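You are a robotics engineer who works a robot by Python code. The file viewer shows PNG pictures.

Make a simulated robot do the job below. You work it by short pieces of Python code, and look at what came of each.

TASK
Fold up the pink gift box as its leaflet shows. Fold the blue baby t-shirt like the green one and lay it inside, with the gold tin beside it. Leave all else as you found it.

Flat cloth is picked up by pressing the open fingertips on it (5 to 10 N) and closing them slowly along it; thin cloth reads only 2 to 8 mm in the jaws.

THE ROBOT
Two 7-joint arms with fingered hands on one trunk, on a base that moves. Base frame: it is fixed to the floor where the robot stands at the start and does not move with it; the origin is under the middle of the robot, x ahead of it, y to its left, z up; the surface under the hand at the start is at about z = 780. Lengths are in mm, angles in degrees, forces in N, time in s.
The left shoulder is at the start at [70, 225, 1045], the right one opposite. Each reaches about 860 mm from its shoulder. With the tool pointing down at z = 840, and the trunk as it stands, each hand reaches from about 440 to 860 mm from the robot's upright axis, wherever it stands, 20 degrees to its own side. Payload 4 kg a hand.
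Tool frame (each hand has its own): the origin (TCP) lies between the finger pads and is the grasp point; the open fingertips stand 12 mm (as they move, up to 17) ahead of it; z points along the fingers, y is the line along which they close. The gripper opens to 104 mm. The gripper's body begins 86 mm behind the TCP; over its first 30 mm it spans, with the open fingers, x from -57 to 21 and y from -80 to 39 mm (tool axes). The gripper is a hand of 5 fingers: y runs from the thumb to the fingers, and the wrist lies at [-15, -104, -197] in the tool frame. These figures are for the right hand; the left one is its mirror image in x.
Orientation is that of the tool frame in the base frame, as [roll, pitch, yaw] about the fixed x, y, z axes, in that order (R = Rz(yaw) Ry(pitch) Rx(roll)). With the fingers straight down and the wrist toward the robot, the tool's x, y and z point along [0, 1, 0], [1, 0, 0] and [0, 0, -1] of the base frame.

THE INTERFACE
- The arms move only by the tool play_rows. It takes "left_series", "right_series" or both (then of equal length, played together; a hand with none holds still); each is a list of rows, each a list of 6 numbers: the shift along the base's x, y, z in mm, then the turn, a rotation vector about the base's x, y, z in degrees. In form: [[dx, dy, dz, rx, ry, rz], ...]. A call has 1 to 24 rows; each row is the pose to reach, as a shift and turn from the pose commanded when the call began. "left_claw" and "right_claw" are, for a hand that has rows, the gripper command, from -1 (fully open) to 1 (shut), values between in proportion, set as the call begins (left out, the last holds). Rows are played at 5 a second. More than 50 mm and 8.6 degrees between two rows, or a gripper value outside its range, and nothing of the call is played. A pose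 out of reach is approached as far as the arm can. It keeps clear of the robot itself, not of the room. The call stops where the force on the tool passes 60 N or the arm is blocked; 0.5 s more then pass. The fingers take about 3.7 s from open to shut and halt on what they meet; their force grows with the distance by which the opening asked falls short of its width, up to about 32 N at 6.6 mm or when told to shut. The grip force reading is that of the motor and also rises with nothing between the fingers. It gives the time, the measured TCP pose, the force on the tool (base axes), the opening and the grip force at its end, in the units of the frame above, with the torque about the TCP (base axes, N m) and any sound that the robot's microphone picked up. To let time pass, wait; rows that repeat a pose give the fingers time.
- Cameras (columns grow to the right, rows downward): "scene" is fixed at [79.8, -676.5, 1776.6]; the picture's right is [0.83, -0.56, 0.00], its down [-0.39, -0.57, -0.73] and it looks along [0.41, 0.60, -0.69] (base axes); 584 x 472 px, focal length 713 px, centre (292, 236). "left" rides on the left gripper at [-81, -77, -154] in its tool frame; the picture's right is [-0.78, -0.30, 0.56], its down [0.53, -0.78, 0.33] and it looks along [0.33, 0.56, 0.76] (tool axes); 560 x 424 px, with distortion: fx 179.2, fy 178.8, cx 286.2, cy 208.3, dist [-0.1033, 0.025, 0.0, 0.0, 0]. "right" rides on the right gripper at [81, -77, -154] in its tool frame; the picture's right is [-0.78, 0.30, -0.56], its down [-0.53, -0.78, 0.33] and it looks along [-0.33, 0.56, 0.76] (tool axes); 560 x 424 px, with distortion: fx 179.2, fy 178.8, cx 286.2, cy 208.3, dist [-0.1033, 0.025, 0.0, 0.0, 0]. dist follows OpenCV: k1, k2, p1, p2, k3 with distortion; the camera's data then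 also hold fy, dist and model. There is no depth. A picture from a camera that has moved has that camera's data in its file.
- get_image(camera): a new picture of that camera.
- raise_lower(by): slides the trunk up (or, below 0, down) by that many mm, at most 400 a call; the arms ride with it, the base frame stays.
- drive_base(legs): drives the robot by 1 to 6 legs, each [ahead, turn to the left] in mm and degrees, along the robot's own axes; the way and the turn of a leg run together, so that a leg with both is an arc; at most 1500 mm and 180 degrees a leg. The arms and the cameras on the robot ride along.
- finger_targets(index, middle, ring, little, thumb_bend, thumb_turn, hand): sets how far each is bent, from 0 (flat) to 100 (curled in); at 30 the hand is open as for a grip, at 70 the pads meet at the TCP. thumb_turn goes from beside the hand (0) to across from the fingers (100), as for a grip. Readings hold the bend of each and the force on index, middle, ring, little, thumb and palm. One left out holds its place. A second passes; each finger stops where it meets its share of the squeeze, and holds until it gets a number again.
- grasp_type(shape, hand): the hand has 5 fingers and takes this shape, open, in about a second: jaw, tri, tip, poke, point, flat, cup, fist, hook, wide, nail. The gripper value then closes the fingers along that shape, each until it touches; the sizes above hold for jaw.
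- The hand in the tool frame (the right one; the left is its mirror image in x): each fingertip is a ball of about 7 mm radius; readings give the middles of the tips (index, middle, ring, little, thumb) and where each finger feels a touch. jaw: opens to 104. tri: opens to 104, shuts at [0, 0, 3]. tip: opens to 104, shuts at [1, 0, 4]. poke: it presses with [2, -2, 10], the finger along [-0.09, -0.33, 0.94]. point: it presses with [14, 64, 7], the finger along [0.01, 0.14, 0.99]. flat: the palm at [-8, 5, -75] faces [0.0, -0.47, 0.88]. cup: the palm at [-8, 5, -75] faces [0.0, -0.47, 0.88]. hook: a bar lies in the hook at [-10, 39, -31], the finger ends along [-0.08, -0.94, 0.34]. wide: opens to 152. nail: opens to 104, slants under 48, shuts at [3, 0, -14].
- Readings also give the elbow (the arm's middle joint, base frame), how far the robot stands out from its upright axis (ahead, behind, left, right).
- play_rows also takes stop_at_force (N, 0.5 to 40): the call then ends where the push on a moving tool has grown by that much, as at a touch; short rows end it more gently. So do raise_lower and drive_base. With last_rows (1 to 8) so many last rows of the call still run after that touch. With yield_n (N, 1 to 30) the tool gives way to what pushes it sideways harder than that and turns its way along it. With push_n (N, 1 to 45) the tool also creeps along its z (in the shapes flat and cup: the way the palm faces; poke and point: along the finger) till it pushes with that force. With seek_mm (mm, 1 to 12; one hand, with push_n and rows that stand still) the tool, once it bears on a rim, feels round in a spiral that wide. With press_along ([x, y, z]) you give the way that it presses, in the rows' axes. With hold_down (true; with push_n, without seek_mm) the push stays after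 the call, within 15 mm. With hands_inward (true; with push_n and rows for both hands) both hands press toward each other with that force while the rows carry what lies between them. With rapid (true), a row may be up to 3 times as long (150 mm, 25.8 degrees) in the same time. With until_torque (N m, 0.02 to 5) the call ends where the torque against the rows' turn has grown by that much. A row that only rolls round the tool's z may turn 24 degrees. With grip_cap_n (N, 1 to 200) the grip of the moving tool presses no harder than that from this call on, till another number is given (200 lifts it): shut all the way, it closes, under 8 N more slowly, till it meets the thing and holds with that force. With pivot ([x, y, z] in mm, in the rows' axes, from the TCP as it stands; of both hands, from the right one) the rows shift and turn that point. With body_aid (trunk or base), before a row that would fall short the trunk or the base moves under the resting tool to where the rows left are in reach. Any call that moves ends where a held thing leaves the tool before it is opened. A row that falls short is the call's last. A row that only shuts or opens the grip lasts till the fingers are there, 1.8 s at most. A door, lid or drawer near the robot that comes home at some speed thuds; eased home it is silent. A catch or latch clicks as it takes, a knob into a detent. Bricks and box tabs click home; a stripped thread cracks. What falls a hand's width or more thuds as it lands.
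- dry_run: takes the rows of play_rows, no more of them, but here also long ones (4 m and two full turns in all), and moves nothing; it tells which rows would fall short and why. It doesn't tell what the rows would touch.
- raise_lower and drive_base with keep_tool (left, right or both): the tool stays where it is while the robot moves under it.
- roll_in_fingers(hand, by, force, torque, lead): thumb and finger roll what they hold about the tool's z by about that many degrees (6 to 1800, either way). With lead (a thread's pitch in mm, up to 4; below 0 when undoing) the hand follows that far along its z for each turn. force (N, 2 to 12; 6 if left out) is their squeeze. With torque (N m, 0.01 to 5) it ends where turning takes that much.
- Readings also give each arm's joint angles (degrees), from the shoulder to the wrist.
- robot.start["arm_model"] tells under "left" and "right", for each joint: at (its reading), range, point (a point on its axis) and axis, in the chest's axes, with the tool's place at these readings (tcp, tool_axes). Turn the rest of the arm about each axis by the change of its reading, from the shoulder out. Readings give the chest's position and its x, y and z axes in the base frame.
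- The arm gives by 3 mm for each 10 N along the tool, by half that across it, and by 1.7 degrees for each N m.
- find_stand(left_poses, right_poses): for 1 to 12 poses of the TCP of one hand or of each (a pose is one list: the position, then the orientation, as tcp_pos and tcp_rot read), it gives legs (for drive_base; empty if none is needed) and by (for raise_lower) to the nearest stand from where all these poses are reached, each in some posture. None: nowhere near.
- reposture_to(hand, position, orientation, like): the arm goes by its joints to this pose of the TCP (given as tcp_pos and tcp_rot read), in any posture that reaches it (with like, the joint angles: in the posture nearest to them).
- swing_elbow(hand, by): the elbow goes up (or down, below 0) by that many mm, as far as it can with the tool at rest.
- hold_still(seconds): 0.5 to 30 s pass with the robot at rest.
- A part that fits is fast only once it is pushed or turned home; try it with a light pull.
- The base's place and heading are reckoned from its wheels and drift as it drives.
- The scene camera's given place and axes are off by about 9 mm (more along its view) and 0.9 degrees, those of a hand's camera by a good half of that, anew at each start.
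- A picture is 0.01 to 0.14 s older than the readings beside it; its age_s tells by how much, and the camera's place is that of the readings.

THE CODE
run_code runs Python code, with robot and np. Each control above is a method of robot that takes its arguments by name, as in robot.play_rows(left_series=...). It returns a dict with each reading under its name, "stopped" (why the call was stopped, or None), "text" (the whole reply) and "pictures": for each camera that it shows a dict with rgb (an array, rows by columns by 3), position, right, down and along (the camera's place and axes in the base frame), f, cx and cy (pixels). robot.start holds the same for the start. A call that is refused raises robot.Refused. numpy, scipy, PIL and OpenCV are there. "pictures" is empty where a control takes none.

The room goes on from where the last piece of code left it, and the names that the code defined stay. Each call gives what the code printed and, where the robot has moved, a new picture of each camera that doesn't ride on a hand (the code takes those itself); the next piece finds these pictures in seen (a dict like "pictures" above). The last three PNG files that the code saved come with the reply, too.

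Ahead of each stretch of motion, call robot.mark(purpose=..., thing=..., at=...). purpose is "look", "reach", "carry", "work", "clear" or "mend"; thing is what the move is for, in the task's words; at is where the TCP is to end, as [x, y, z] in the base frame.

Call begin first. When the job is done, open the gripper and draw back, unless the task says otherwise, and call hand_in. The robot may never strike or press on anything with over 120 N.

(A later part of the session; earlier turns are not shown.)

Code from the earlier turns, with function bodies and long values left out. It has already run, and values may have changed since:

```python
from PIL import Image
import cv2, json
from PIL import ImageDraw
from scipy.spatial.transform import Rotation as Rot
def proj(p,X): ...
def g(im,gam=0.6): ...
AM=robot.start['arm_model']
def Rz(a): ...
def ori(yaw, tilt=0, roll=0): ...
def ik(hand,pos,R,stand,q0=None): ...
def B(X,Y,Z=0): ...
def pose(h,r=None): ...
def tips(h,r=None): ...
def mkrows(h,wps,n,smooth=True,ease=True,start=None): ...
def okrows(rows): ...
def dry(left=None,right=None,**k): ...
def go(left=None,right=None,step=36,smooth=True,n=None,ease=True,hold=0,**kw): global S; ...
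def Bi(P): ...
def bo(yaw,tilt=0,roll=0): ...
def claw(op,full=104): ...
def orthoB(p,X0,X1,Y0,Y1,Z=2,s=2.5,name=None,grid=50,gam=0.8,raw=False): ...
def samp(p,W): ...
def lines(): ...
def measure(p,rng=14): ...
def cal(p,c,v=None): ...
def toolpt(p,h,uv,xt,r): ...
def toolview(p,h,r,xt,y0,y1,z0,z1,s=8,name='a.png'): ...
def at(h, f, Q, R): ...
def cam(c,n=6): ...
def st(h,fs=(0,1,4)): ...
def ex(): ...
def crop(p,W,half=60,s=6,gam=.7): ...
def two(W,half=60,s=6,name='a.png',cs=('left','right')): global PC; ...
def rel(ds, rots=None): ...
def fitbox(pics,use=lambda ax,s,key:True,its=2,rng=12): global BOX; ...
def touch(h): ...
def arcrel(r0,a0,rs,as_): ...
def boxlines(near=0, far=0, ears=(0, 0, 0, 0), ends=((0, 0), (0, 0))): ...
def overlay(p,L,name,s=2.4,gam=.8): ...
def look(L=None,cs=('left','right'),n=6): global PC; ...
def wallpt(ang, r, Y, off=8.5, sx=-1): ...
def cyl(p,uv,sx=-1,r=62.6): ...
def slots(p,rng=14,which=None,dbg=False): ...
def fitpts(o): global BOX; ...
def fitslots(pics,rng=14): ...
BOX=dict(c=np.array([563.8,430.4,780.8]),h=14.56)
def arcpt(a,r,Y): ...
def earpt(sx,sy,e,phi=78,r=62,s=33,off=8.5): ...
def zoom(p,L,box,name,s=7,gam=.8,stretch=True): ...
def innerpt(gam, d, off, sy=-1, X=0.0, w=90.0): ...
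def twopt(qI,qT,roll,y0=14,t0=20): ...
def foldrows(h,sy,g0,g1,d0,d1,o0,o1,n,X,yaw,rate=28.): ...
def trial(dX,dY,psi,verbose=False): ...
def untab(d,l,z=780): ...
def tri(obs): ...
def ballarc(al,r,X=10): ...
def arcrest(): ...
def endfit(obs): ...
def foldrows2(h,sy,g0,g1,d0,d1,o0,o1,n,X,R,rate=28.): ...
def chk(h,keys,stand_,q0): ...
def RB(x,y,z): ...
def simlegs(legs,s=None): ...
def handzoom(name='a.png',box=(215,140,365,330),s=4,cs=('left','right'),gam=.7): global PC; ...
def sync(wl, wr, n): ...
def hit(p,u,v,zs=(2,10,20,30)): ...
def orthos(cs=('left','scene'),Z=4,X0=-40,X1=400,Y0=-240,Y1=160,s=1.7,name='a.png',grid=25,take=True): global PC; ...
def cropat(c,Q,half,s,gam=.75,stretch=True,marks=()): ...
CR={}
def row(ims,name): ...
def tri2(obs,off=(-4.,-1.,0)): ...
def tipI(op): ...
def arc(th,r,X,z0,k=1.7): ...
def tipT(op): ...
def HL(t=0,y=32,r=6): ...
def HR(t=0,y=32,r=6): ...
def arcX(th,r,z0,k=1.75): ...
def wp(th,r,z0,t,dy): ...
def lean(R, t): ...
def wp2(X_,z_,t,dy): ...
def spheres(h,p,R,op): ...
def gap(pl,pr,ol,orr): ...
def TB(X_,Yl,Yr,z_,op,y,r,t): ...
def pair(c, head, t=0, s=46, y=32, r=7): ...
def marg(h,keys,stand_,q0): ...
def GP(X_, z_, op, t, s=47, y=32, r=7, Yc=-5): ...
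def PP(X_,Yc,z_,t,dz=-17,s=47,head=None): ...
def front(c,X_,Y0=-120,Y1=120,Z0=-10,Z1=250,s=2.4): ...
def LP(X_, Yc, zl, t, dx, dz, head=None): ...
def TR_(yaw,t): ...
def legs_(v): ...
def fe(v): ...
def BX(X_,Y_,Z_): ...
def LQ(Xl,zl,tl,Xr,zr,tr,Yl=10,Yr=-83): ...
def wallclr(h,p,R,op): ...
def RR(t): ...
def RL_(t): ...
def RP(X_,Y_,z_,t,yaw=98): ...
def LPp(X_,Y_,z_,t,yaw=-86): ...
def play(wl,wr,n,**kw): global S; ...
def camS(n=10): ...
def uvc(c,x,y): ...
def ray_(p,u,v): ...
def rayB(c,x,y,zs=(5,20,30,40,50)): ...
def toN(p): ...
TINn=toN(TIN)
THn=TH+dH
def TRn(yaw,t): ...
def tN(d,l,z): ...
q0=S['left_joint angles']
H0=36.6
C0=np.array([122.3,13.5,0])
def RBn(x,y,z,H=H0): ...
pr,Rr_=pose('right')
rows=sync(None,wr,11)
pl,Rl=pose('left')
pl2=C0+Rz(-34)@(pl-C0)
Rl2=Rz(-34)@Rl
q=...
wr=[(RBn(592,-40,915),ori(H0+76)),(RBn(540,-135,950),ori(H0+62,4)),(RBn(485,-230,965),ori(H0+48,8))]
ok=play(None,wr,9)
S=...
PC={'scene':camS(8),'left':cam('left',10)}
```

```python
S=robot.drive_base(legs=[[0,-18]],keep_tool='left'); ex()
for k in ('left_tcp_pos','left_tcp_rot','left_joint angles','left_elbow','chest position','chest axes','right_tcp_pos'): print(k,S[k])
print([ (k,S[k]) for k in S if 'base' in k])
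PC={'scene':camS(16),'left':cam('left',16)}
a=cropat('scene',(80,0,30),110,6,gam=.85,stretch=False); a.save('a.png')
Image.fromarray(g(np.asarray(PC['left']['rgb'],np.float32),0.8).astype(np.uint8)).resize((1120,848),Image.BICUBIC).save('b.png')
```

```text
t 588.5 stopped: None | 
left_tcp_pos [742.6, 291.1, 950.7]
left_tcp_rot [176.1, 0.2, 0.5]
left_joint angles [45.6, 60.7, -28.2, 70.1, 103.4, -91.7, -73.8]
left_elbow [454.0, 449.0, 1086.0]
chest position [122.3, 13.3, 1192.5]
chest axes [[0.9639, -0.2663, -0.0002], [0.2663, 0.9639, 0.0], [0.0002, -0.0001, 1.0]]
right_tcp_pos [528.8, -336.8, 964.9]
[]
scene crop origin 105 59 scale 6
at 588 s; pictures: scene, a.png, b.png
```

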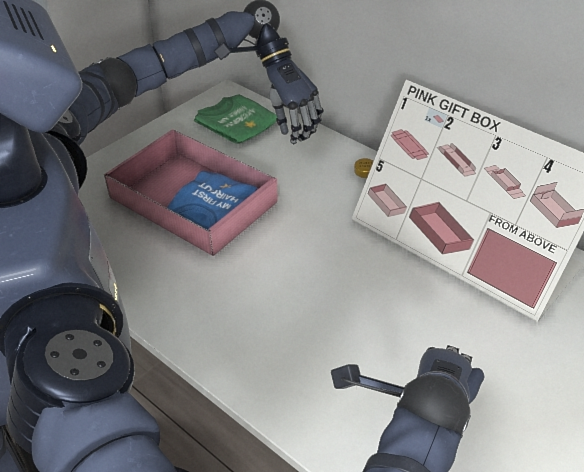

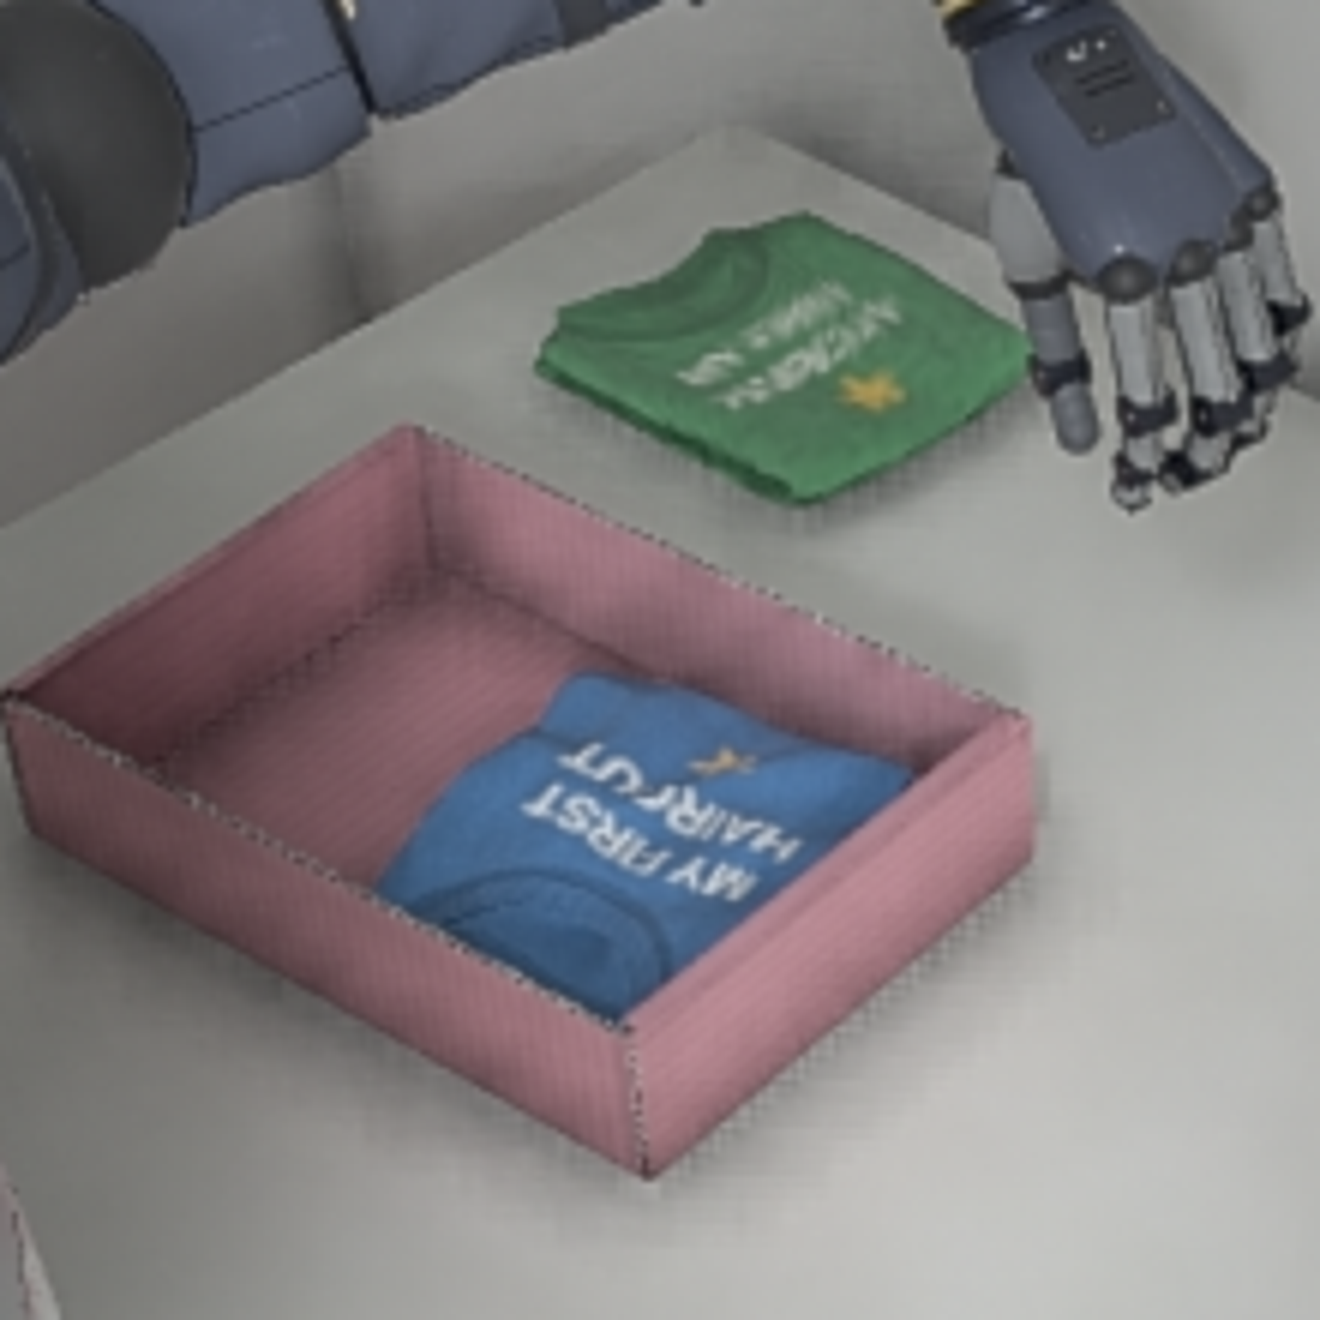

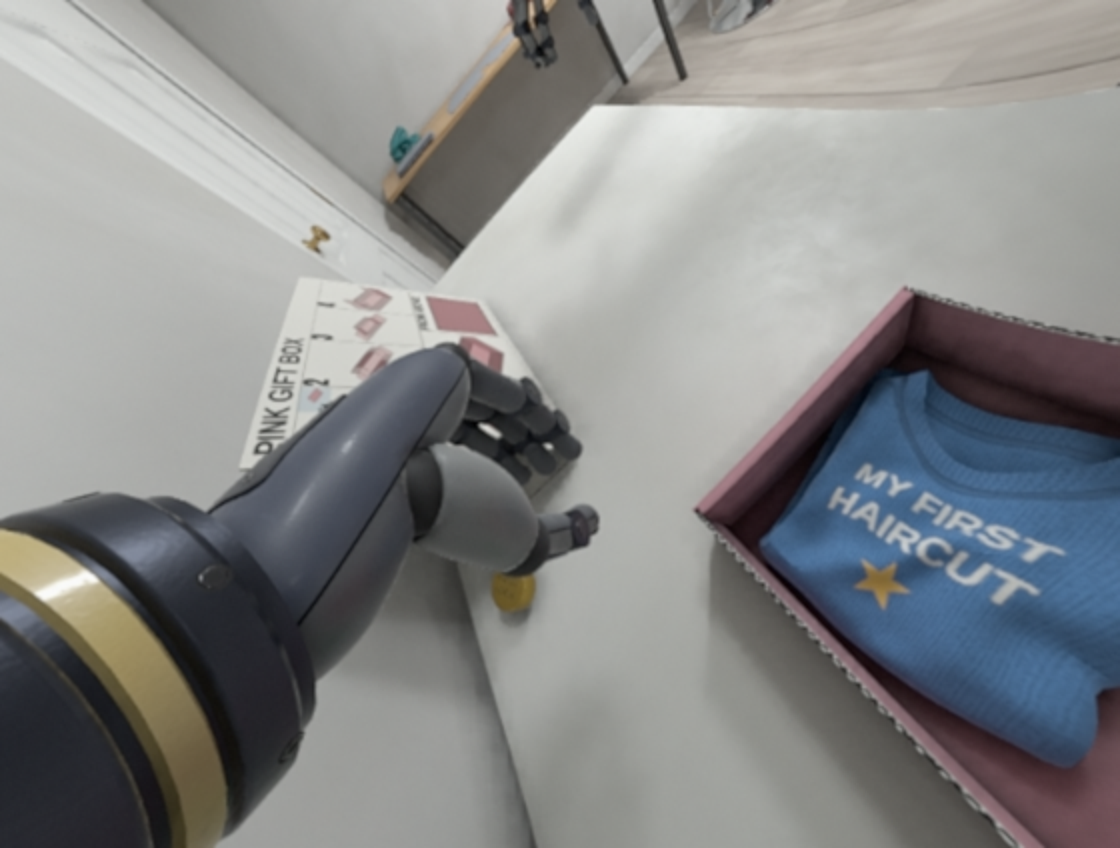

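```python
def hitz(p,u,v,z):
    o,w=ray_(p,u,v); return o+w*((z-o[2])/w[2])
p=PC['left']
def cropuv(c,u,v,half,s,gam=.7):
    p=PC[c]; x0,y0=int(u-half),int(v-half)
    a=np.asarray(p['rgb'],np.float32)[y0:y0+2*half,x0:x0+2*half]
    CR[c]=(x0,y0,s); print(c,x0,y0,s)
    return Image.fromarray(g(np.clip(a*1.3,0,255),gam).astype(np.uint8)).resize((2*half*s,2*half*s),Image.BICUBIC)
def drawtin(im,c,T,r=25,h=25):
    x0,y0,s=CR[c]; dr=ImageDraw.Draw(im)
    for z,col in ((0,(0,0,255)),(h,(255,0,0))):
        a=np.linspace(0,2*np.pi,40); Q=np.c_[T[0]+r*np.cos(a),T[1]+r*np.sin(a),np.full(40,780.3+z)]
        uv=(proj(PC[c],Q)-[x0,y0])*s; dr.line([tuple(x) for x in uv],fill=col)
    return im
a=drawtin(cropuv('left',256,292,32,12),'left',TINn)
b=drawtin(cropuv('scene',364,168,32,12),'scene',TINn)
row([a,b],'a.png')
for nm,(u,v) in {'far-right rim':(697/2,511/2),'near-right rim':(906/2,289/2)}.items():
    print(nm,Bi(hitz(p,u,v,780.8+63)).round(1))
for (u,v) in ((535/2,845/2),(500/2,700/2),(462/2,580/2)):
    print('wall',(Rz(THn).T@(hitz(p,u,v,780.3)-TINn)).round())
```

```text
left 224 260 12
scene 332 136 12
far-right rim [  99.4 -138.9   63. ]
near-right rim [-103.8 -144.    63. ]
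wall [ 68. 211. -12.]
wall [ 64. 102. -12.]
wall [ 72. -40. -12.]
at 588 s; pictures: a.png
```

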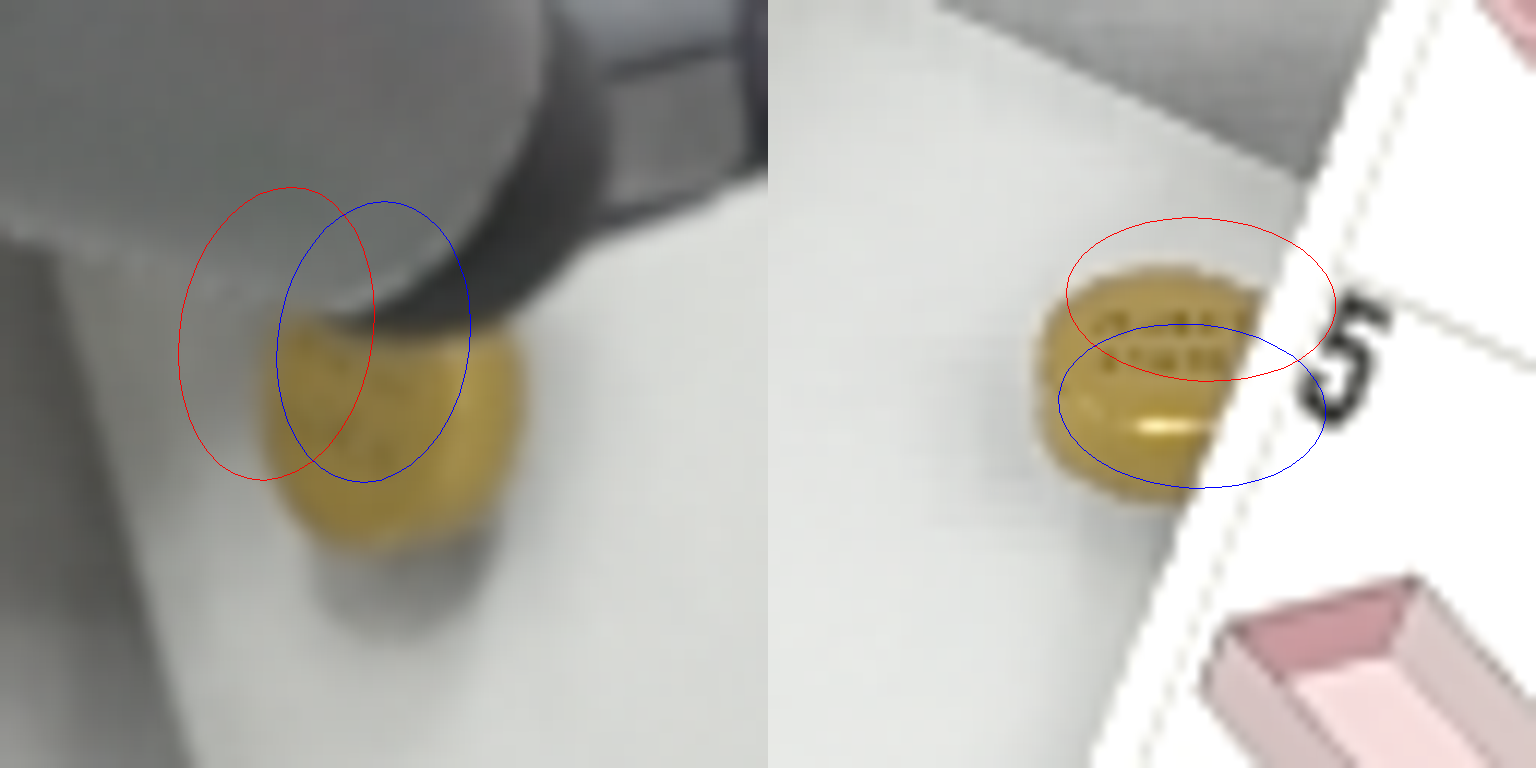

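```python
from scipy.optimize import least_squares
def tinsil(p,T,r,h,z0=780.3):
    a=np.linspace(0,2*np.pi,60,endpoint=False)
    Q=np.vstack([np.c_[T[0]+r*np.cos(a),T[1]+r*np.sin(a),np.full(60,z0+z)] for z in (0,h)])
    return cv2.convexHull(proj(p,Q).astype(np.float32))
def fittin(p,pts,T0,r=None,h=None):
    def f(x):
        H=tinsil(p,x[:2],x[2] if r is None else r,x[3] if h is None else h)
        return [cv2.pointPolygonTest(H,(float(u),float(v)),True) for u,v in pts]+[0.02*(x[2]-24),0.02*(x[3]-20)]
    s=least_squares(f,[T0[0],T0[1],24,20],diff_step=None,x_scale=1,jac=lambda x:np.array([(np.array(f(x+0.3*e))-np.array(f(x-0.3*e)))/0.6 for e in np.eye(4)]).T)
    return s.x.round(1),np.round(s.fun,2)
pts=[uvc('left',*q) for q in ((260,350),(258,400),(266,470),(300,530),(360,555),(420,545),(480,515),(515,460),(528,390),(520,335))]
print(fittin(PC['left'],pts,TINn+[-15,15,0]))
pts=[uvc('scene',q[0]-768,q[1]) for q in ((1255,288),(1170,264),(1090,283),(1042,330),(1035,390),(1050,455),(1110,495),(1180,505))]
print(fittin(PC['scene'],pts,TINn+[-10,5,0]))
a=cropuv('left',230,215,110,4); a.save('a.png')
```

```text
(array([934.9, 270.7,  26.8,  14.1]), array([-0.25,  0.18,  0.11, -0.05, -0.32,  0.38,  0.01, -0.16, -0.07,
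        0.16,  0.06, -0.12]))
(array([936.5, 256.9,  24.8,  17.6]), array([ 0.09, -0.22,  0.15,  0.05, -0.11,  0.07, -0.05, -0.  ,  0.02,
       -0.05]))
left 120 105 4
at 588 s; pictures: a.png
```

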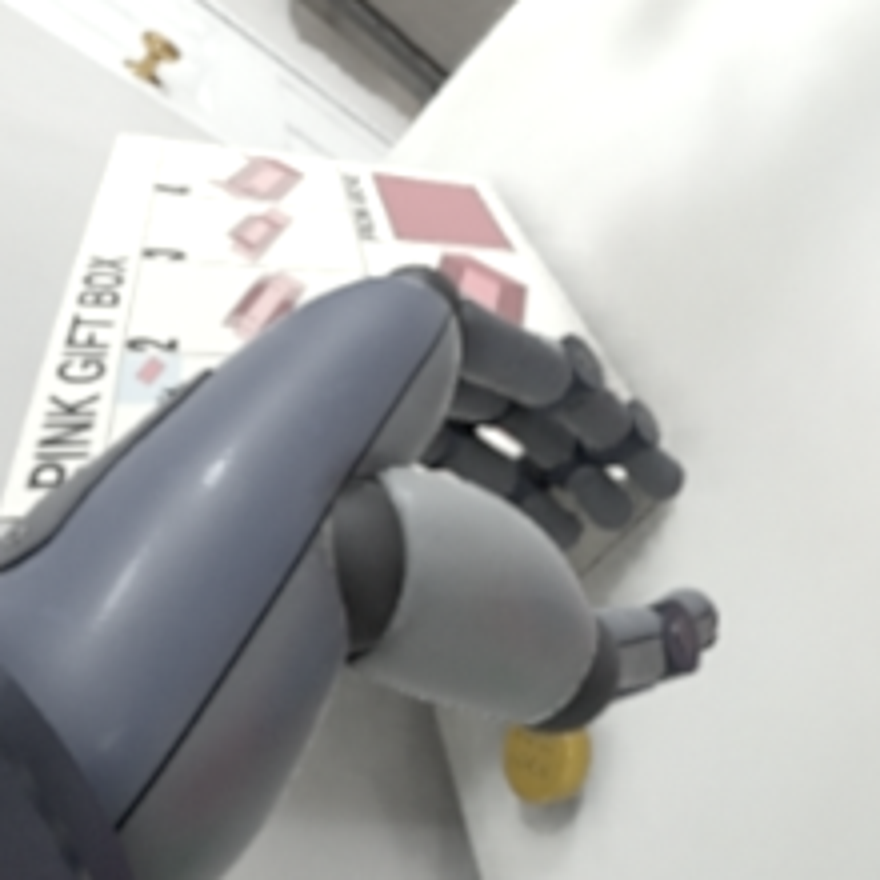

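```python
T=np.array([933.5,270.5,780.3]); THc=13.4
def tl(P): return (np.array(P)-T)@Rz(THc)
def tP(d,l,z): return T+Rz(THc)@np.array([d,l,z])
p=PC['left']
for q in ((590,572),(630,540),(665,512)): print('leaflet base',tl(hitz(p,*uvc('left',*q),780.3)).round())
for q in ((590,340),(490,178)): print('leaflet front',tl(hitz(p,*uvc('left',*q),780.3)).round())
for (u,v) in ((535/2,845/2),(500/2,700/2),(462/2,580/2)): print('wall',tl(hitz(p,u,v,780.3)).round())
ps=PC['scene']; Ts=np.array([936.5,256.9,780.3])
print('scene: leaflet bottom-left',((hitz(ps,352.5,219,780.3)-Ts)@Rz(THn)).round(),'bottom-right',((hitz(ps,537.5,321,780.3)-Ts)@Rz(THn)).round())
for z in (180,200,220,240): print('top-left',((hitz(ps,406,80.5,780.3+z)-Ts)@Rz(THn)).round())
def TRc(yaw,t):
    R=ori(THc+yaw); return Rot.from_rotvec(np.radians(t)*R[:,1]).as_matrix()@R
stand=(122.3,13.3,-15.45,1192.5)
for yaw in (-95,-90,-84):
  for ln in (20,30,38):
    R=TRc(yaw,ln); c,r=spheres('left',tP(-3,0,13),R,66); c=tl(c)
    print(yaw,ln,'min lat',(c[:,1]-r).min().round(),'max d',(c[:,0]+r).max().round(),'min z',(c[:,2]-r).min().round(1),chk('left',[('g',tP(-3,0,13),R)],stand,S['left_joint angles']))
```

```text
leaflet base [-67. -73.   0.]
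leaflet base [-99. -70.   0.]
leaflet base [-126.  -68.    0.]
leaflet front [-145. -222.    0.]
leaflet front [-149. -509.    0.]
wall [ 78. 195.   0.]
wall [72. 86.  0.]
wall [ 79. -55.   0.]
scene: leaflet bottom-left [-146.  -78.    0.] bottom-right [-144. -497.    0.]
top-left [120.  -5. 180.]
top-left [ 91. -22. 200.]
top-left [ 62. -40. 220.]
top-left [ 33. -58. 240.]
-95 20 min lat -64.0 max d 37.0 min z 0.1 g:e17 m5(j4) r641 ez1086
-95 30 min lat -64.0 max d 31.0 min z -0.6 g:e0 m14(j4) r639 ez1063
-95 38 min lat -64.0 max d 26.0 min z -1.1 g:e0 m33(j4) r622 ez1026
-90 20 min lat -66.0 max d 41.0 min z 0.1 g:e11 m5(j4) r641 ez1086
-90 30 min lat -66.0 max d 35.0 min z -0.6 g:e0 m26(j4) r630 ez1045
-90 38 min lat -66.0 max d 30.0 min z -1.1 g:e0 m39(j4) r613 ez1020
-84 20 min lat -68.0 max d 45.0 min z 0.1 g:e4 m5(j4) r641 ez1085
-84 30 min lat -69.0 max d 40.0 min z -0.6 g:e0 m34(j4) r621 ez1035
-84 38 min lat -69.0 max d 35.0 min z -1.1 g:e0 m45(j4) r604 ez1016
at 588 s; pictures: none, as the robot has not moved
```

```python
for yaw in (-85,-75,-65,-55):
  for ln in (12,20,28):
    R=TRc(yaw,ln); c,r=spheres('left',tP(-1,0,15),R,63); c=tl(c)
    print(yaw,ln,'min lat',(c[:,1]-r).min().round(),int((c[:,1]-r).argmin()),'max d',(c[:,0]+r).max().round(),int((c[:,0]+r).argmax()),'min z',(c[:,2]-r).min().round(1),chk('left',[('g',tP(-1,0,15),R)],stand,S['left_joint angles']))
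```

```text
-85 12 min lat -67.0 4 max d 50.0 12 min z 2.8 g:e23 m5(j4) r641 ez1090
-85 20 min lat -67.0 4 max d 46.0 12 min z 2.1 g:e6 m5(j4) r641 ez1086
-85 28 min lat -68.0 4 max d 42.0 12 min z 1.5 g:e0 m28(j4) r628 ez1045
-75 12 min lat -68.0 4 max d 55.0 12 min z 2.8 g:e12 m5(j4) r641 ez1089
-75 20 min lat -69.0 4 max d 52.0 12 min z 2.1 g:e0 m22(j4) r634 ez1060
-75 28 min lat -71.0 4 max d 48.0 12 min z 1.5 g:e0 m39(j4) r614 ez1033
-65 12 min lat -67.0 4 max d 61.0 13 min z 2.8 g:e1 m5(j4) r641 ez1089
-65 20 min lat -70.0 4 max d 57.0 12 min z 2.1 g:e0 m34(j4) r622 ez1045
-65 28 min lat -72.0 4 max d 53.0 12 min z 1.5 g:e0 m45(j4) r603 ez1025
-55 12 min lat -65.0 4 max d 65.0 13 min z 2.8 g:e0 m26(j4) r630 ez1058
-55 20 min lat -68.0 4 max d 60.0 12 min z 2.1 g:e0 m40(j4) r612 ez1036
-55 28 min lat -71.0 4 max d 56.0 12 min z 1.5 g:e0 m48(j4) r597 ez1015
at 588 s; pictures: none, as the robot has not moved
```

```python
Rg=TRc(-85,29)
wl=[(tP(-145,55,150),TRc(-100,12)),(tP(-105,32,115),TRc(-90,24)),(tP(-62,14,72),Rg)]
pl,Rl=pose('left'); print(tl(pl).round(), np.degrees(np.arctan2(Rl[1,1],Rl[0,1]))-THc)
for w in wl:
    c,r=spheres('left',*w,63); c=tl(c); print('min lat',(c[:,1]-r).min().round(),'max d',(c[:,0]+r).max().round(),'min z',(c[:,2]-r).min().round(1))
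robot.mark(purpose='reach',thing='gold tin',at=list(map(float,tP(-1,0,15))))
play(wl,None,12,left_claw=claw(63))
PC={'left':cam('left',16)}
print(tl(pose('left')[0]).round(1),S['left_opening'],S['left_fingertips'],S['left_joint angles'])
u,v=proj(PC['left'],T+[0,0,10])
a=drawtin(cropuv('left',u,v,40,10),'left',T,25,18)
b=Image.fromarray(g(np.asarray(PC['left']['rgb'],np.float32),0.7).astype(np.uint8)).resize((1120,848),Image.BICUBIC)
row([a,b],'a.png')
```

```text
[-181.   64.  170.] -102.88636539580708
min lat -9.0 max d -106.0 min z 137.8
min lat -33.0 max d -63.0 min z 101.8
min lat -54.0 max d -20.0 min z 58.5
  t 591.4 stopped: None | 
[-62.   14.3  71.6] 64.8 [[-6.1, 37.9, 4.3], [11.2, 37.5, 4.2], [26.8, 38.9, 0.0], [43.1, 41.1, -11.6], [0.6, -39.2, 3.6]] [37.8, 50.9, -29.7, 69.0, 77.7, -50.7, -72.7]
left 259 207 10
at 591 s; pictures: scene, a.png
```

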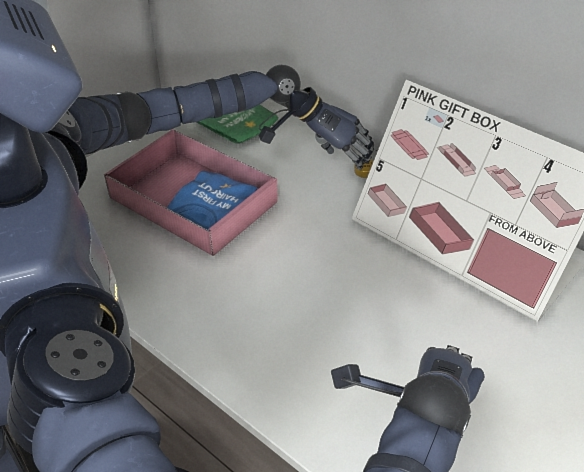

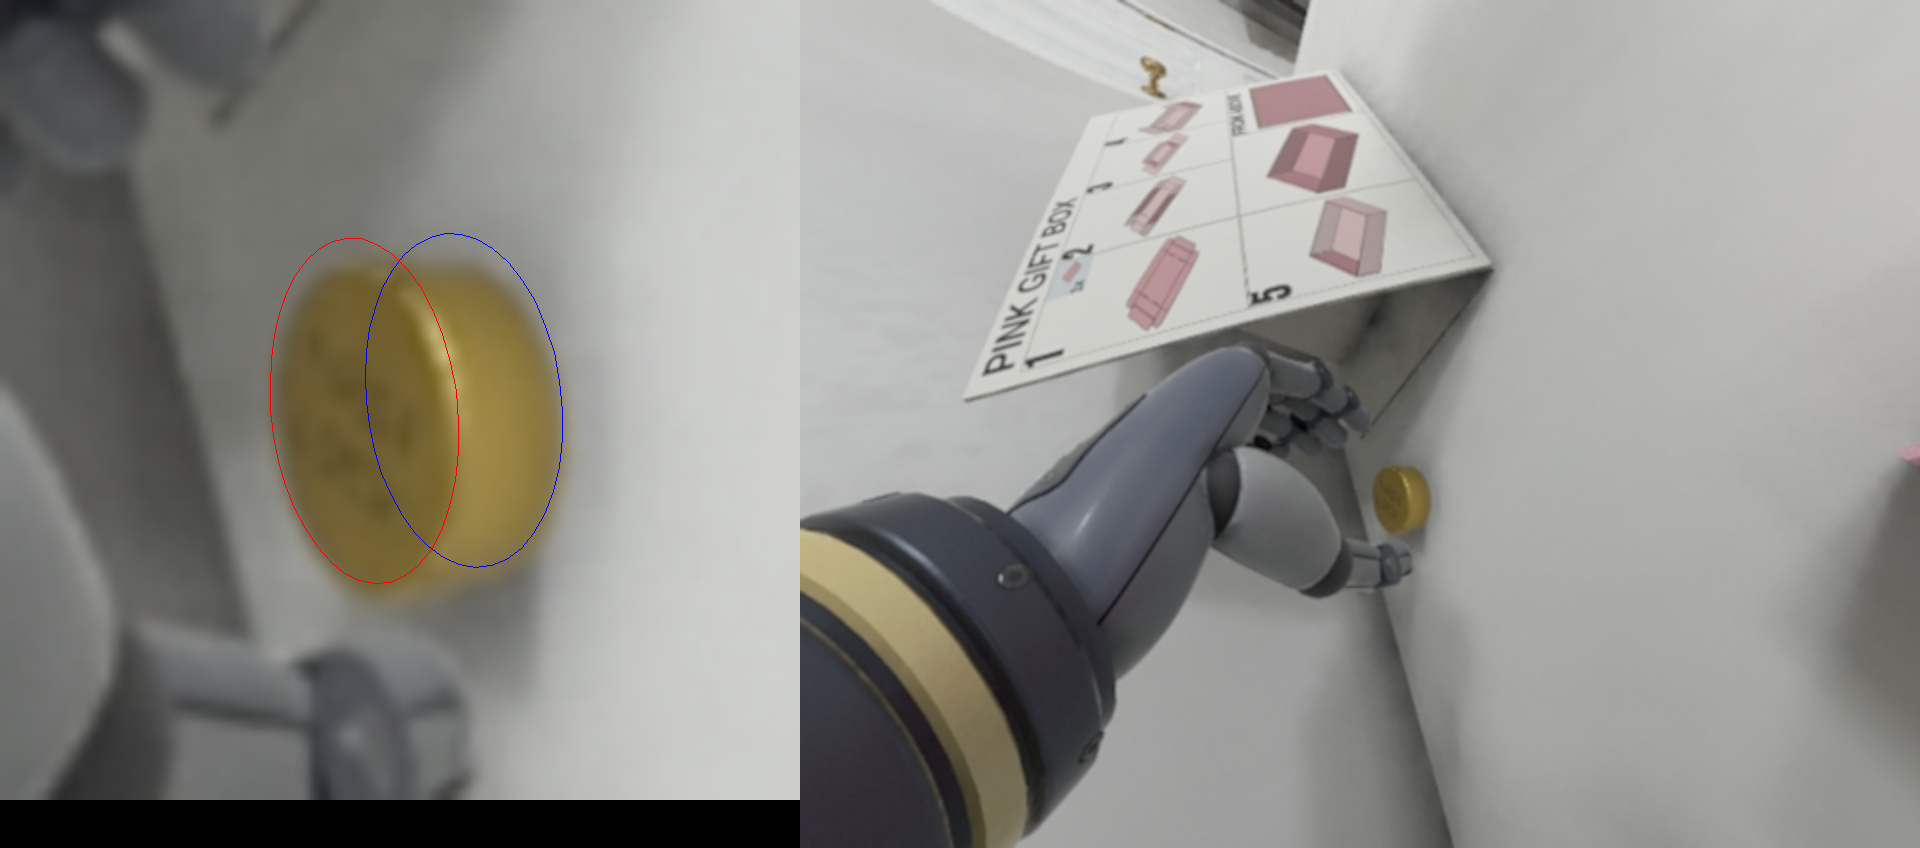

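```python
p=PC['left']
pts=[uvc('left',*q) for q in ((345,266),(300,300),(277,370),(277,450),(305,540),(350,590),(395,603),(500,577),(545,530),(563,430),(545,340),(505,285),(460,263),(400,264))]
x,res=fittin(p,pts,T); print(x,res,tl([x[0],x[1],780.3]).round(1))
for q in ((1492,267),(1430,352),(1362,437)): print('foot',tl(hitz(p,(q[0]-800)/2,q[1]/2,781)).round())
for q in ((1452,845),(1400,640),(1345,460)): print('wall',tl(hitz(p,(q[0]-800)/2,q[1]/2,780.3)).round())
```

```text
[933.5 273.8  24.   18.4] [-0.1  -0.04 -0.02 -0.04 -0.01  0.16 -0.42  0.26  0.19 -0.01 -0.27  0.03
  0.19  0.04  0.   -0.03] [0.8 3.2 0. ]
foot [-146.  -78.    1.]
foot [-76. -74.   1.]
foot [ 40. -74.   1.]
wall [ 77. 223.   0.]
wall [72. 95.  0.]
wall [ 84. -74.   0.]
at 591 s; pictures: none, as the robot has not moved
```

```python
T=np.array([933.5,273.8,780.3])
Rg=TRc(-79,25); fw=Rz(THc+11)@np.array([1.,0,0])
G=T-3*fw+[0,0,15.5]
wl=[(G-35*fw+[0,0,42]+Rz(THc)@[0,5,0],TRc(-82,27)),(G-12*fw+[0,0,18],Rg),(G-3*fw+[0,0,5],Rg),(G,Rg)]
print(chk('left',[('g',G,Rg)],stand,S['left_joint angles']))
ok=play(wl,None,8)
print(tl(pose('left')[0]).round(1),tl(tips('left')).round(1).tolist(),S['left_ft_force'],S['left_finger forces'])
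PC={'left':cam('left',10)}
u,v=proj(PC['left'],T+[0,0,10])
a=drawtin(cropuv('left',u,v,60,7),'left',T,24,18.4); a.save('a.png')
```

```text
g:e0 m31(j4) r625 ez1040
  t 593.2 stopped: None | 
[-3.3 -0.4 15.4] [[0.3, -38.4, 9.0], [15.5, -35.0, 16.5], [27.9, -34.0, 26.9], [37.1, -35.1, 43.7], [-8.7, 38.4, 12.3]] [-1.7, 2.2, 0.6] [0.0, 0.0, 0.1, 0.1, 0.0, 0.0]
left 226 182 7
at 593 s; pictures: scene, a.png
```

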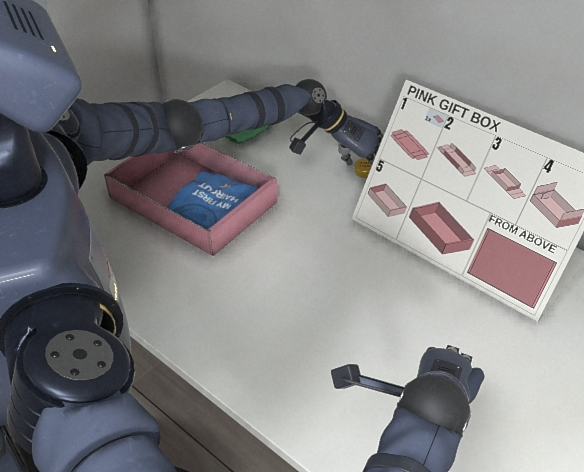

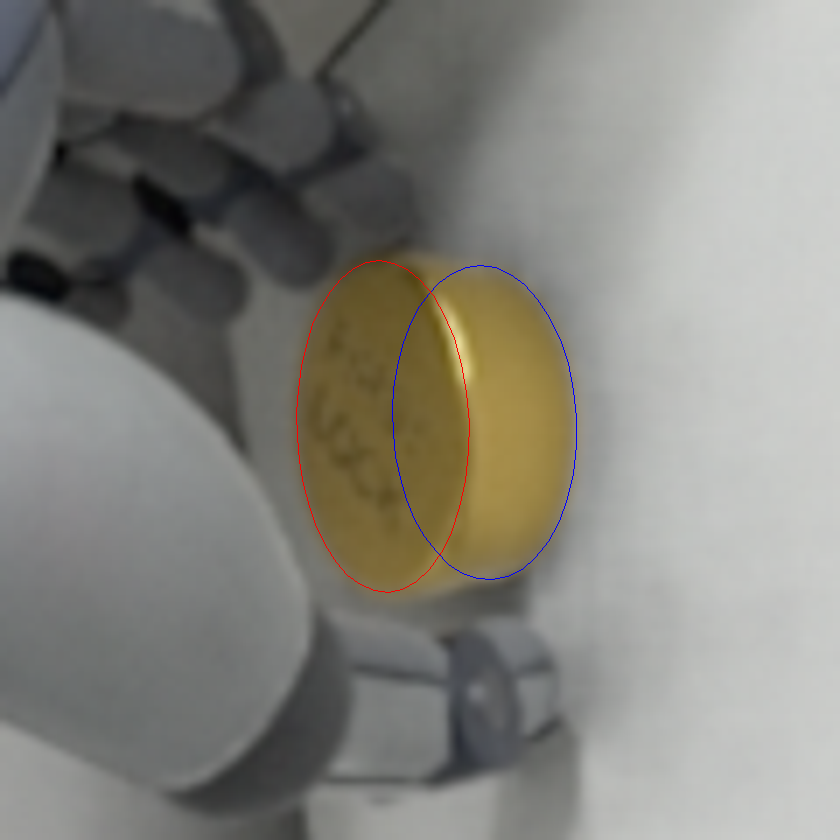

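```python
S=robot.play_rows(left_series=[[0]*6]*2,left_claw=claw(38),grip_cap_n=10); ex()
print(S['left_opening'],S['left_finger_force'],S['left_finger forces'],tl(tips('left')).round(1).tolist(),S['left_ft_force'])
PC={'left':cam('left',10)}
u,v=proj(PC['left'],T+[0,0,10])
a=drawtin(cropuv('left',u,v,60,7),'left',T,24,18.4); a.save('a.png')
```

```text
t 594.5 stopped: None | 
40.2 10.0 [6.0, 3.1, 0.0, 0.1, 9.3, 0.1] [[-1.3, -28.4, 9.5], [13.2, -24.8, 16.2], [24.9, -17.8, 27.1], [33.3, -15.7, 44.5], [-7.1, 29.6, 13.1]] [-1.8, 2.3, 0.9]
left 226 182 7
at 594 s; pictures: scene, a.png
```

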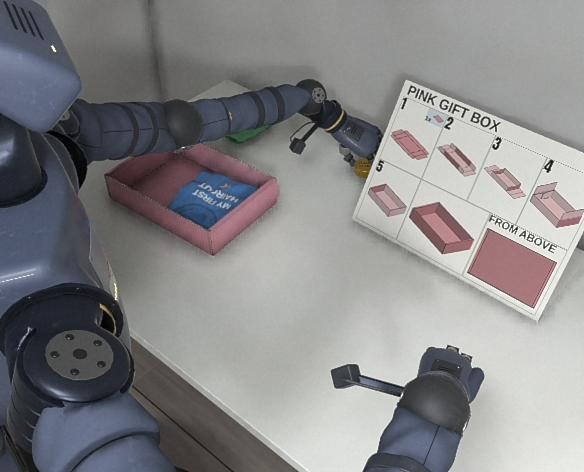

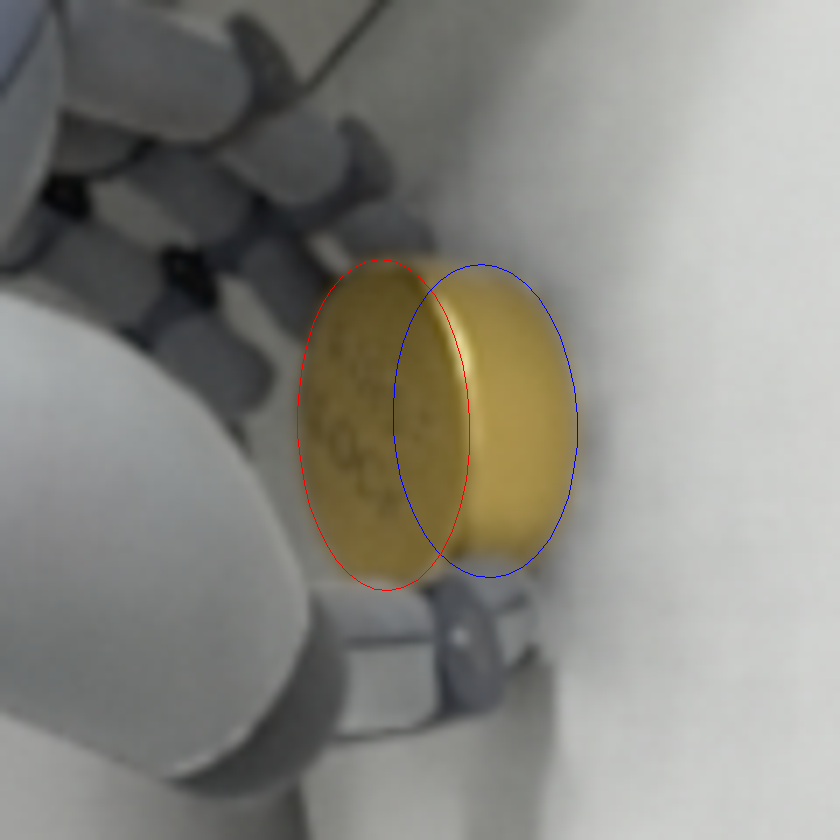

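```python
BOXold=dict(c=BOX['c'].copy(),h=BOX['h'])
A0=np.array([122.3,13.3,0])
BOX=dict(c=A0+Rz(1.1)@(BOXold['c']+Rz(BOXold['h'])@[2,-2,0]-A0),h=BOXold['h']+1.1+0.3); hb=BOX['h']
print(BOX, B(0,0,0))
pG,RG=pose('left'); offT=RG.T@(T-pG)   # tin bottom centre in tool frame
yaw0=THc-79
def PT(X,Y,z,yaw):
    R=Rz(BOX['h']+yaw-yaw0)@Rg
    return B(X,Y,z)-R@offT,R
for yaw in (-70,-55,-45,-35,-20):
  for (X,Y) in ((0,84),(15,86)):
    w=PT(X,Y,2.5,yaw); c,r=spheres('left',*w,60); c=Bi(c); low=(c[:,2]-r)<32
    print(yaw,X,Y,wallclr('left',*w,60),'min Y low',(c[low,1]-r[low]).min().round(),chk('left',[('over',*PT(X,Y,95,yaw)),('put',*w)],stand,S['left_joint angles']))
```

```text
{'c': array([569.48138497, 412.50755492, 780.8       ]), 'h': np.float64(18.230314943449436)} [569.48138497 412.50755492 780.8       ]
-70 0 84 [52, 32, 157, 2] min Y low 19.0 over:e0 m20(j2) r379 ez1232 | put:e0 m16(j3) r417 ez1173
-70 15 86 [37, 46, 159, 0] min Y low 21.0 over:e0 m23(j2) r391 ez1230 | put:e0 m16(j3) r428 ez1172
-55 0 84 [46, 23, 157, 15] min Y low 21.0 over:e0 m23(j4) r350 ez926 | put:e0 m32(j4) r390 ez908
-55 15 86 [31, 37, 159, 13] min Y low 23.0 over:e0 m25(j4) r362 ez905 | put:e0 m34(j4) r401 ez889
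-45 0 84 [44, 19, 159, 24] min Y low 25.0 over:e0 m19(j4) r333 ez911 | put:e0 m28(j4) r375 ez896
-45 15 86 [29, 34, 161, 22] min Y low 27.0 over:e0 m22(j4) r345 ez901 | put:e0 m31(j4) r386 ez887
-35 0 84 [44, 17, 142, 32] min Y low 30.0 over:e0 m16(j4) r318 ez887 | put:e0 m26(j4) r362 ez878
-35 15 86 [29, 32, 144, 30] min Y low 32.0 over:e0 m19(j4) r331 ez890 | put:e0 m28(j4) r373 ez879
-20 0 84 [46, 18, 108, 37] min Y low 39.0 over:e0 m13(j4) r305 ez901 | put:e0 m23(j4) r351 ez891
-20 15 86 [31, 32, 110, 35] min Y low 41.0 over:e0 m16(j4) r318 ez879 | put:e0 m25(j4) r362 ez871
at 594 s; pictures: none, as the robot has not moved
```

```python
t0=Bi(T); y0=yaw0-BOX['h']; print(t0,y0)
wl=[PT(t0[0]-4,t0[1]+2,14,y0),PT(t0[0]-38,t0[1]+32,62,y0+3),PT(180,-112,98,-68),PT(75,15,100,-48),PT(14,80,84,-39)]
q=np.array(S['left_joint angles'])
for w in wl:
    e,q,pts=ik('left',*w,stand,q); print(round(e,1),q.round(),'elbow B',Bi(pts[3]).round(),wallclr('left',*w,45))
robot.mark(purpose='carry',thing='gold tin',at=list(map(float,PT(8,86,2.5,-38)[0])))
ok=play(wl,None,18)
print(S['left_opening'],S['left_finger forces'],Bi(np.array(S['left_elbow'])).round(),S['left_joint angles'],S['chest position'])
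PC={'left':cam('left',12)}
a=orthoB(PC['left'],-130,130,-100,190,Z=2.5,s=2.6)
b=Image.fromarray(g(np.asarray(PC['left']['rgb'],np.float32),0.7).astype(np.uint8)).resize((1120,848),Image.BICUBIC)
row([a,b],'a.png')
```

```text
[ 302.35438138 -245.62403371   -0.5       ] -83.83031494344942
0.0 [ 51.  38. -31.  39.  77. -50. -83.] elbow B [-78. -51. 256.] [62, 228, 36, 284]
0.0 [ 41.  50. -29.  64.  73. -53. -64.] elbow B [-98.  24. 257.] [100, 215, 34, 288]
0.0 [ 13.  78. -22.  96.  72. -39. -29.] elbow B [-160.  158.  344.] [73, 171, 37, 223]
0.0 [ 44. 110. -79. 118.  35. -22.  32.] elbow B [-242.  208.  481.] [41, 139, 123, 111]
0.0 [  60.  120. -101.  124.   20.  -23.   44.] elbow B [-310.  227.  481.] [62, 84, 175, 49]
  t 599.3 stopped: None | 
39.8 [5.7, 3.4, 0.0, 0.0, 8.7, 0.0] [-291.  217.  504.] [48.6, 119.0, -94.5, 124.3, 7.1, -22.1, 60.3] [122.2, 13.4, 1192.2]
at 599 s; pictures: scene, a.png
```

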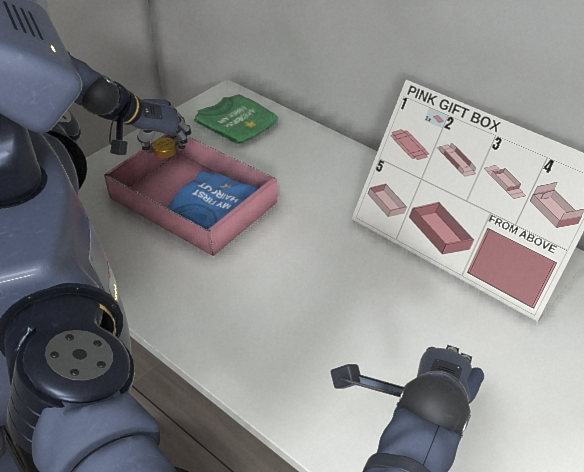

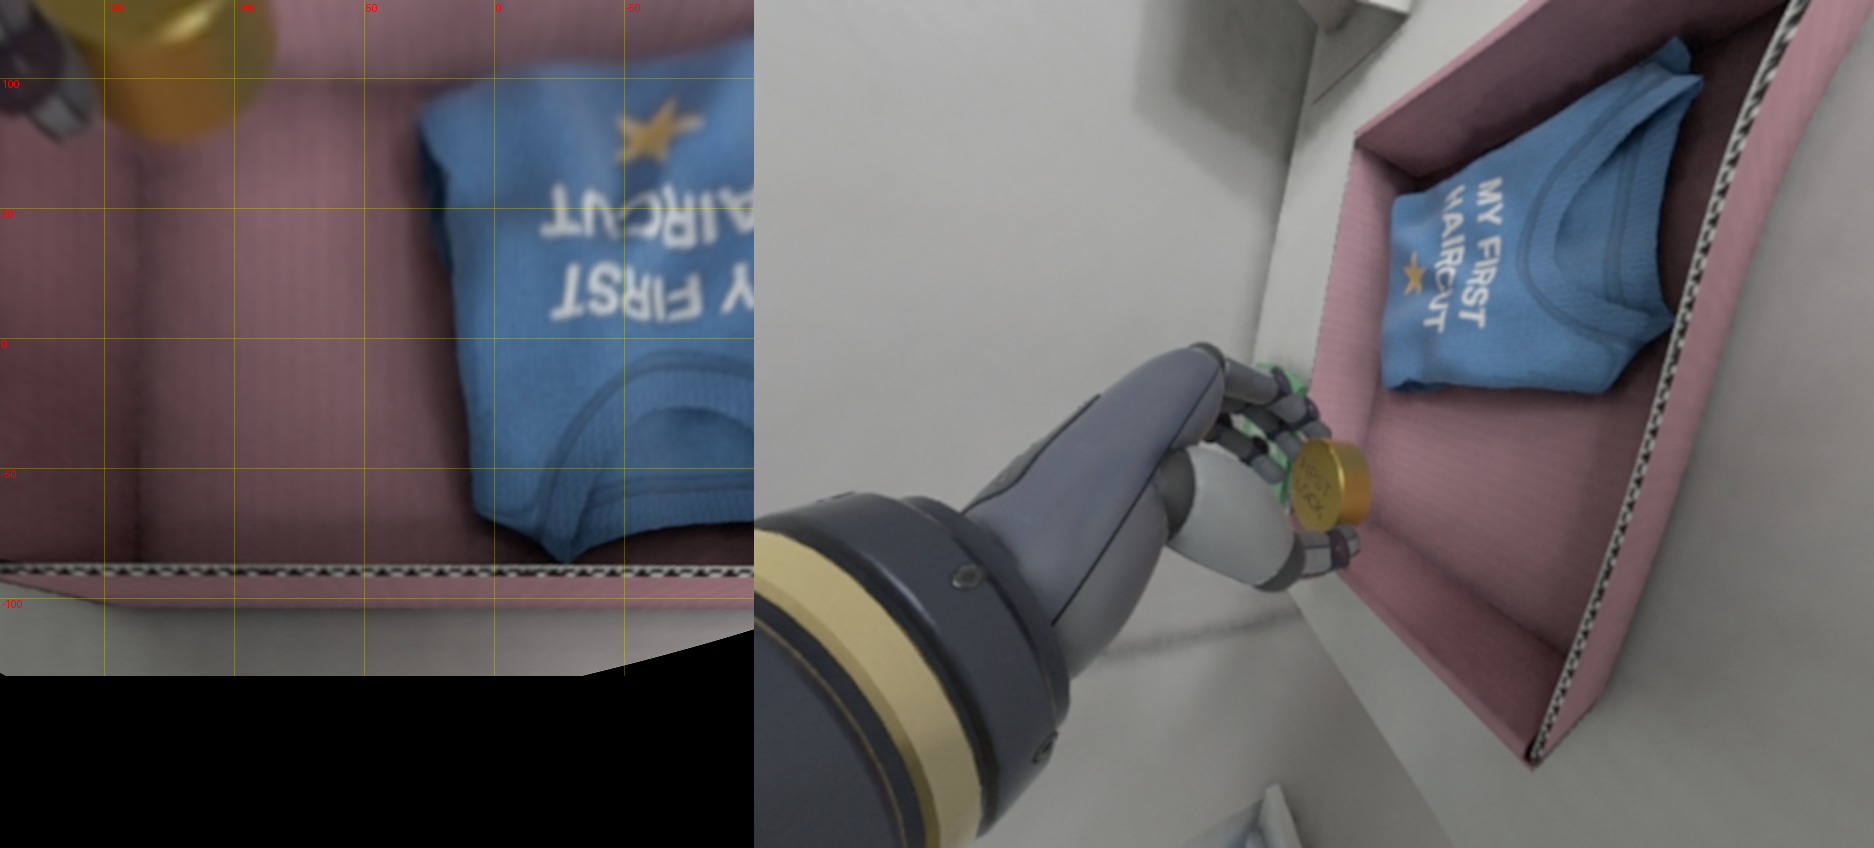

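```python
wl=[PT(8,79,60,-38),PT(4,78,30,-38),PT(3,78,10,-38)]
for w in wl: print(wallclr('left',*w,58))
ok=play(wl,None,7)
print(S['left_ft_force'],Bi(np.array(S['left_elbow'])).round())
if ok:
    S=robot.play_rows(left_series=rel([[0,0,-2.5],[0,0,-5],[0,0,-6.5],[0,0,-8],[0,0,-9.5],[0,0,-11]]),stop_at_force=5); ex()
pl,Rl=pose('left'); print('tin bottom',Bi(pl+Rl@offT).round(1),S['left_ft_force'],S['left_finger forces'])
PC={'left':cam('left',12)}
b=Image.fromarray(g(np.asarray(PC['left']['rgb'],np.float32),0.7).astype(np.uint8)).resize((1120,848),Image.BICUBIC); b.save('a.png')
```

```text
[48, 61, 164, 37]
[42, 37, 157, 36]
[42, 24, 147, 36]
  t 601.2 stopped: None | 
[2.3, 0.7, 0.3] [-266.  222.  450.]
  t 603.1 stopped: stopped in row 6 (left hand): the force on the tool changed by as much as was asked; the commanded pose now lies on the row's line, as far along as the tool got | stopped in row 6 (left hand): the force on the tool changed by as much as was asked; the commanded pose now lies on the row's line, as far along as the tool got
tin bottom [ 3.2 77.5  2.5] [0.3, 0.9, -0.4] [5.9, 3.6, 0.1, 0.0, 9.0, 0.1]
at 603 s; pictures: scene, a.png
```

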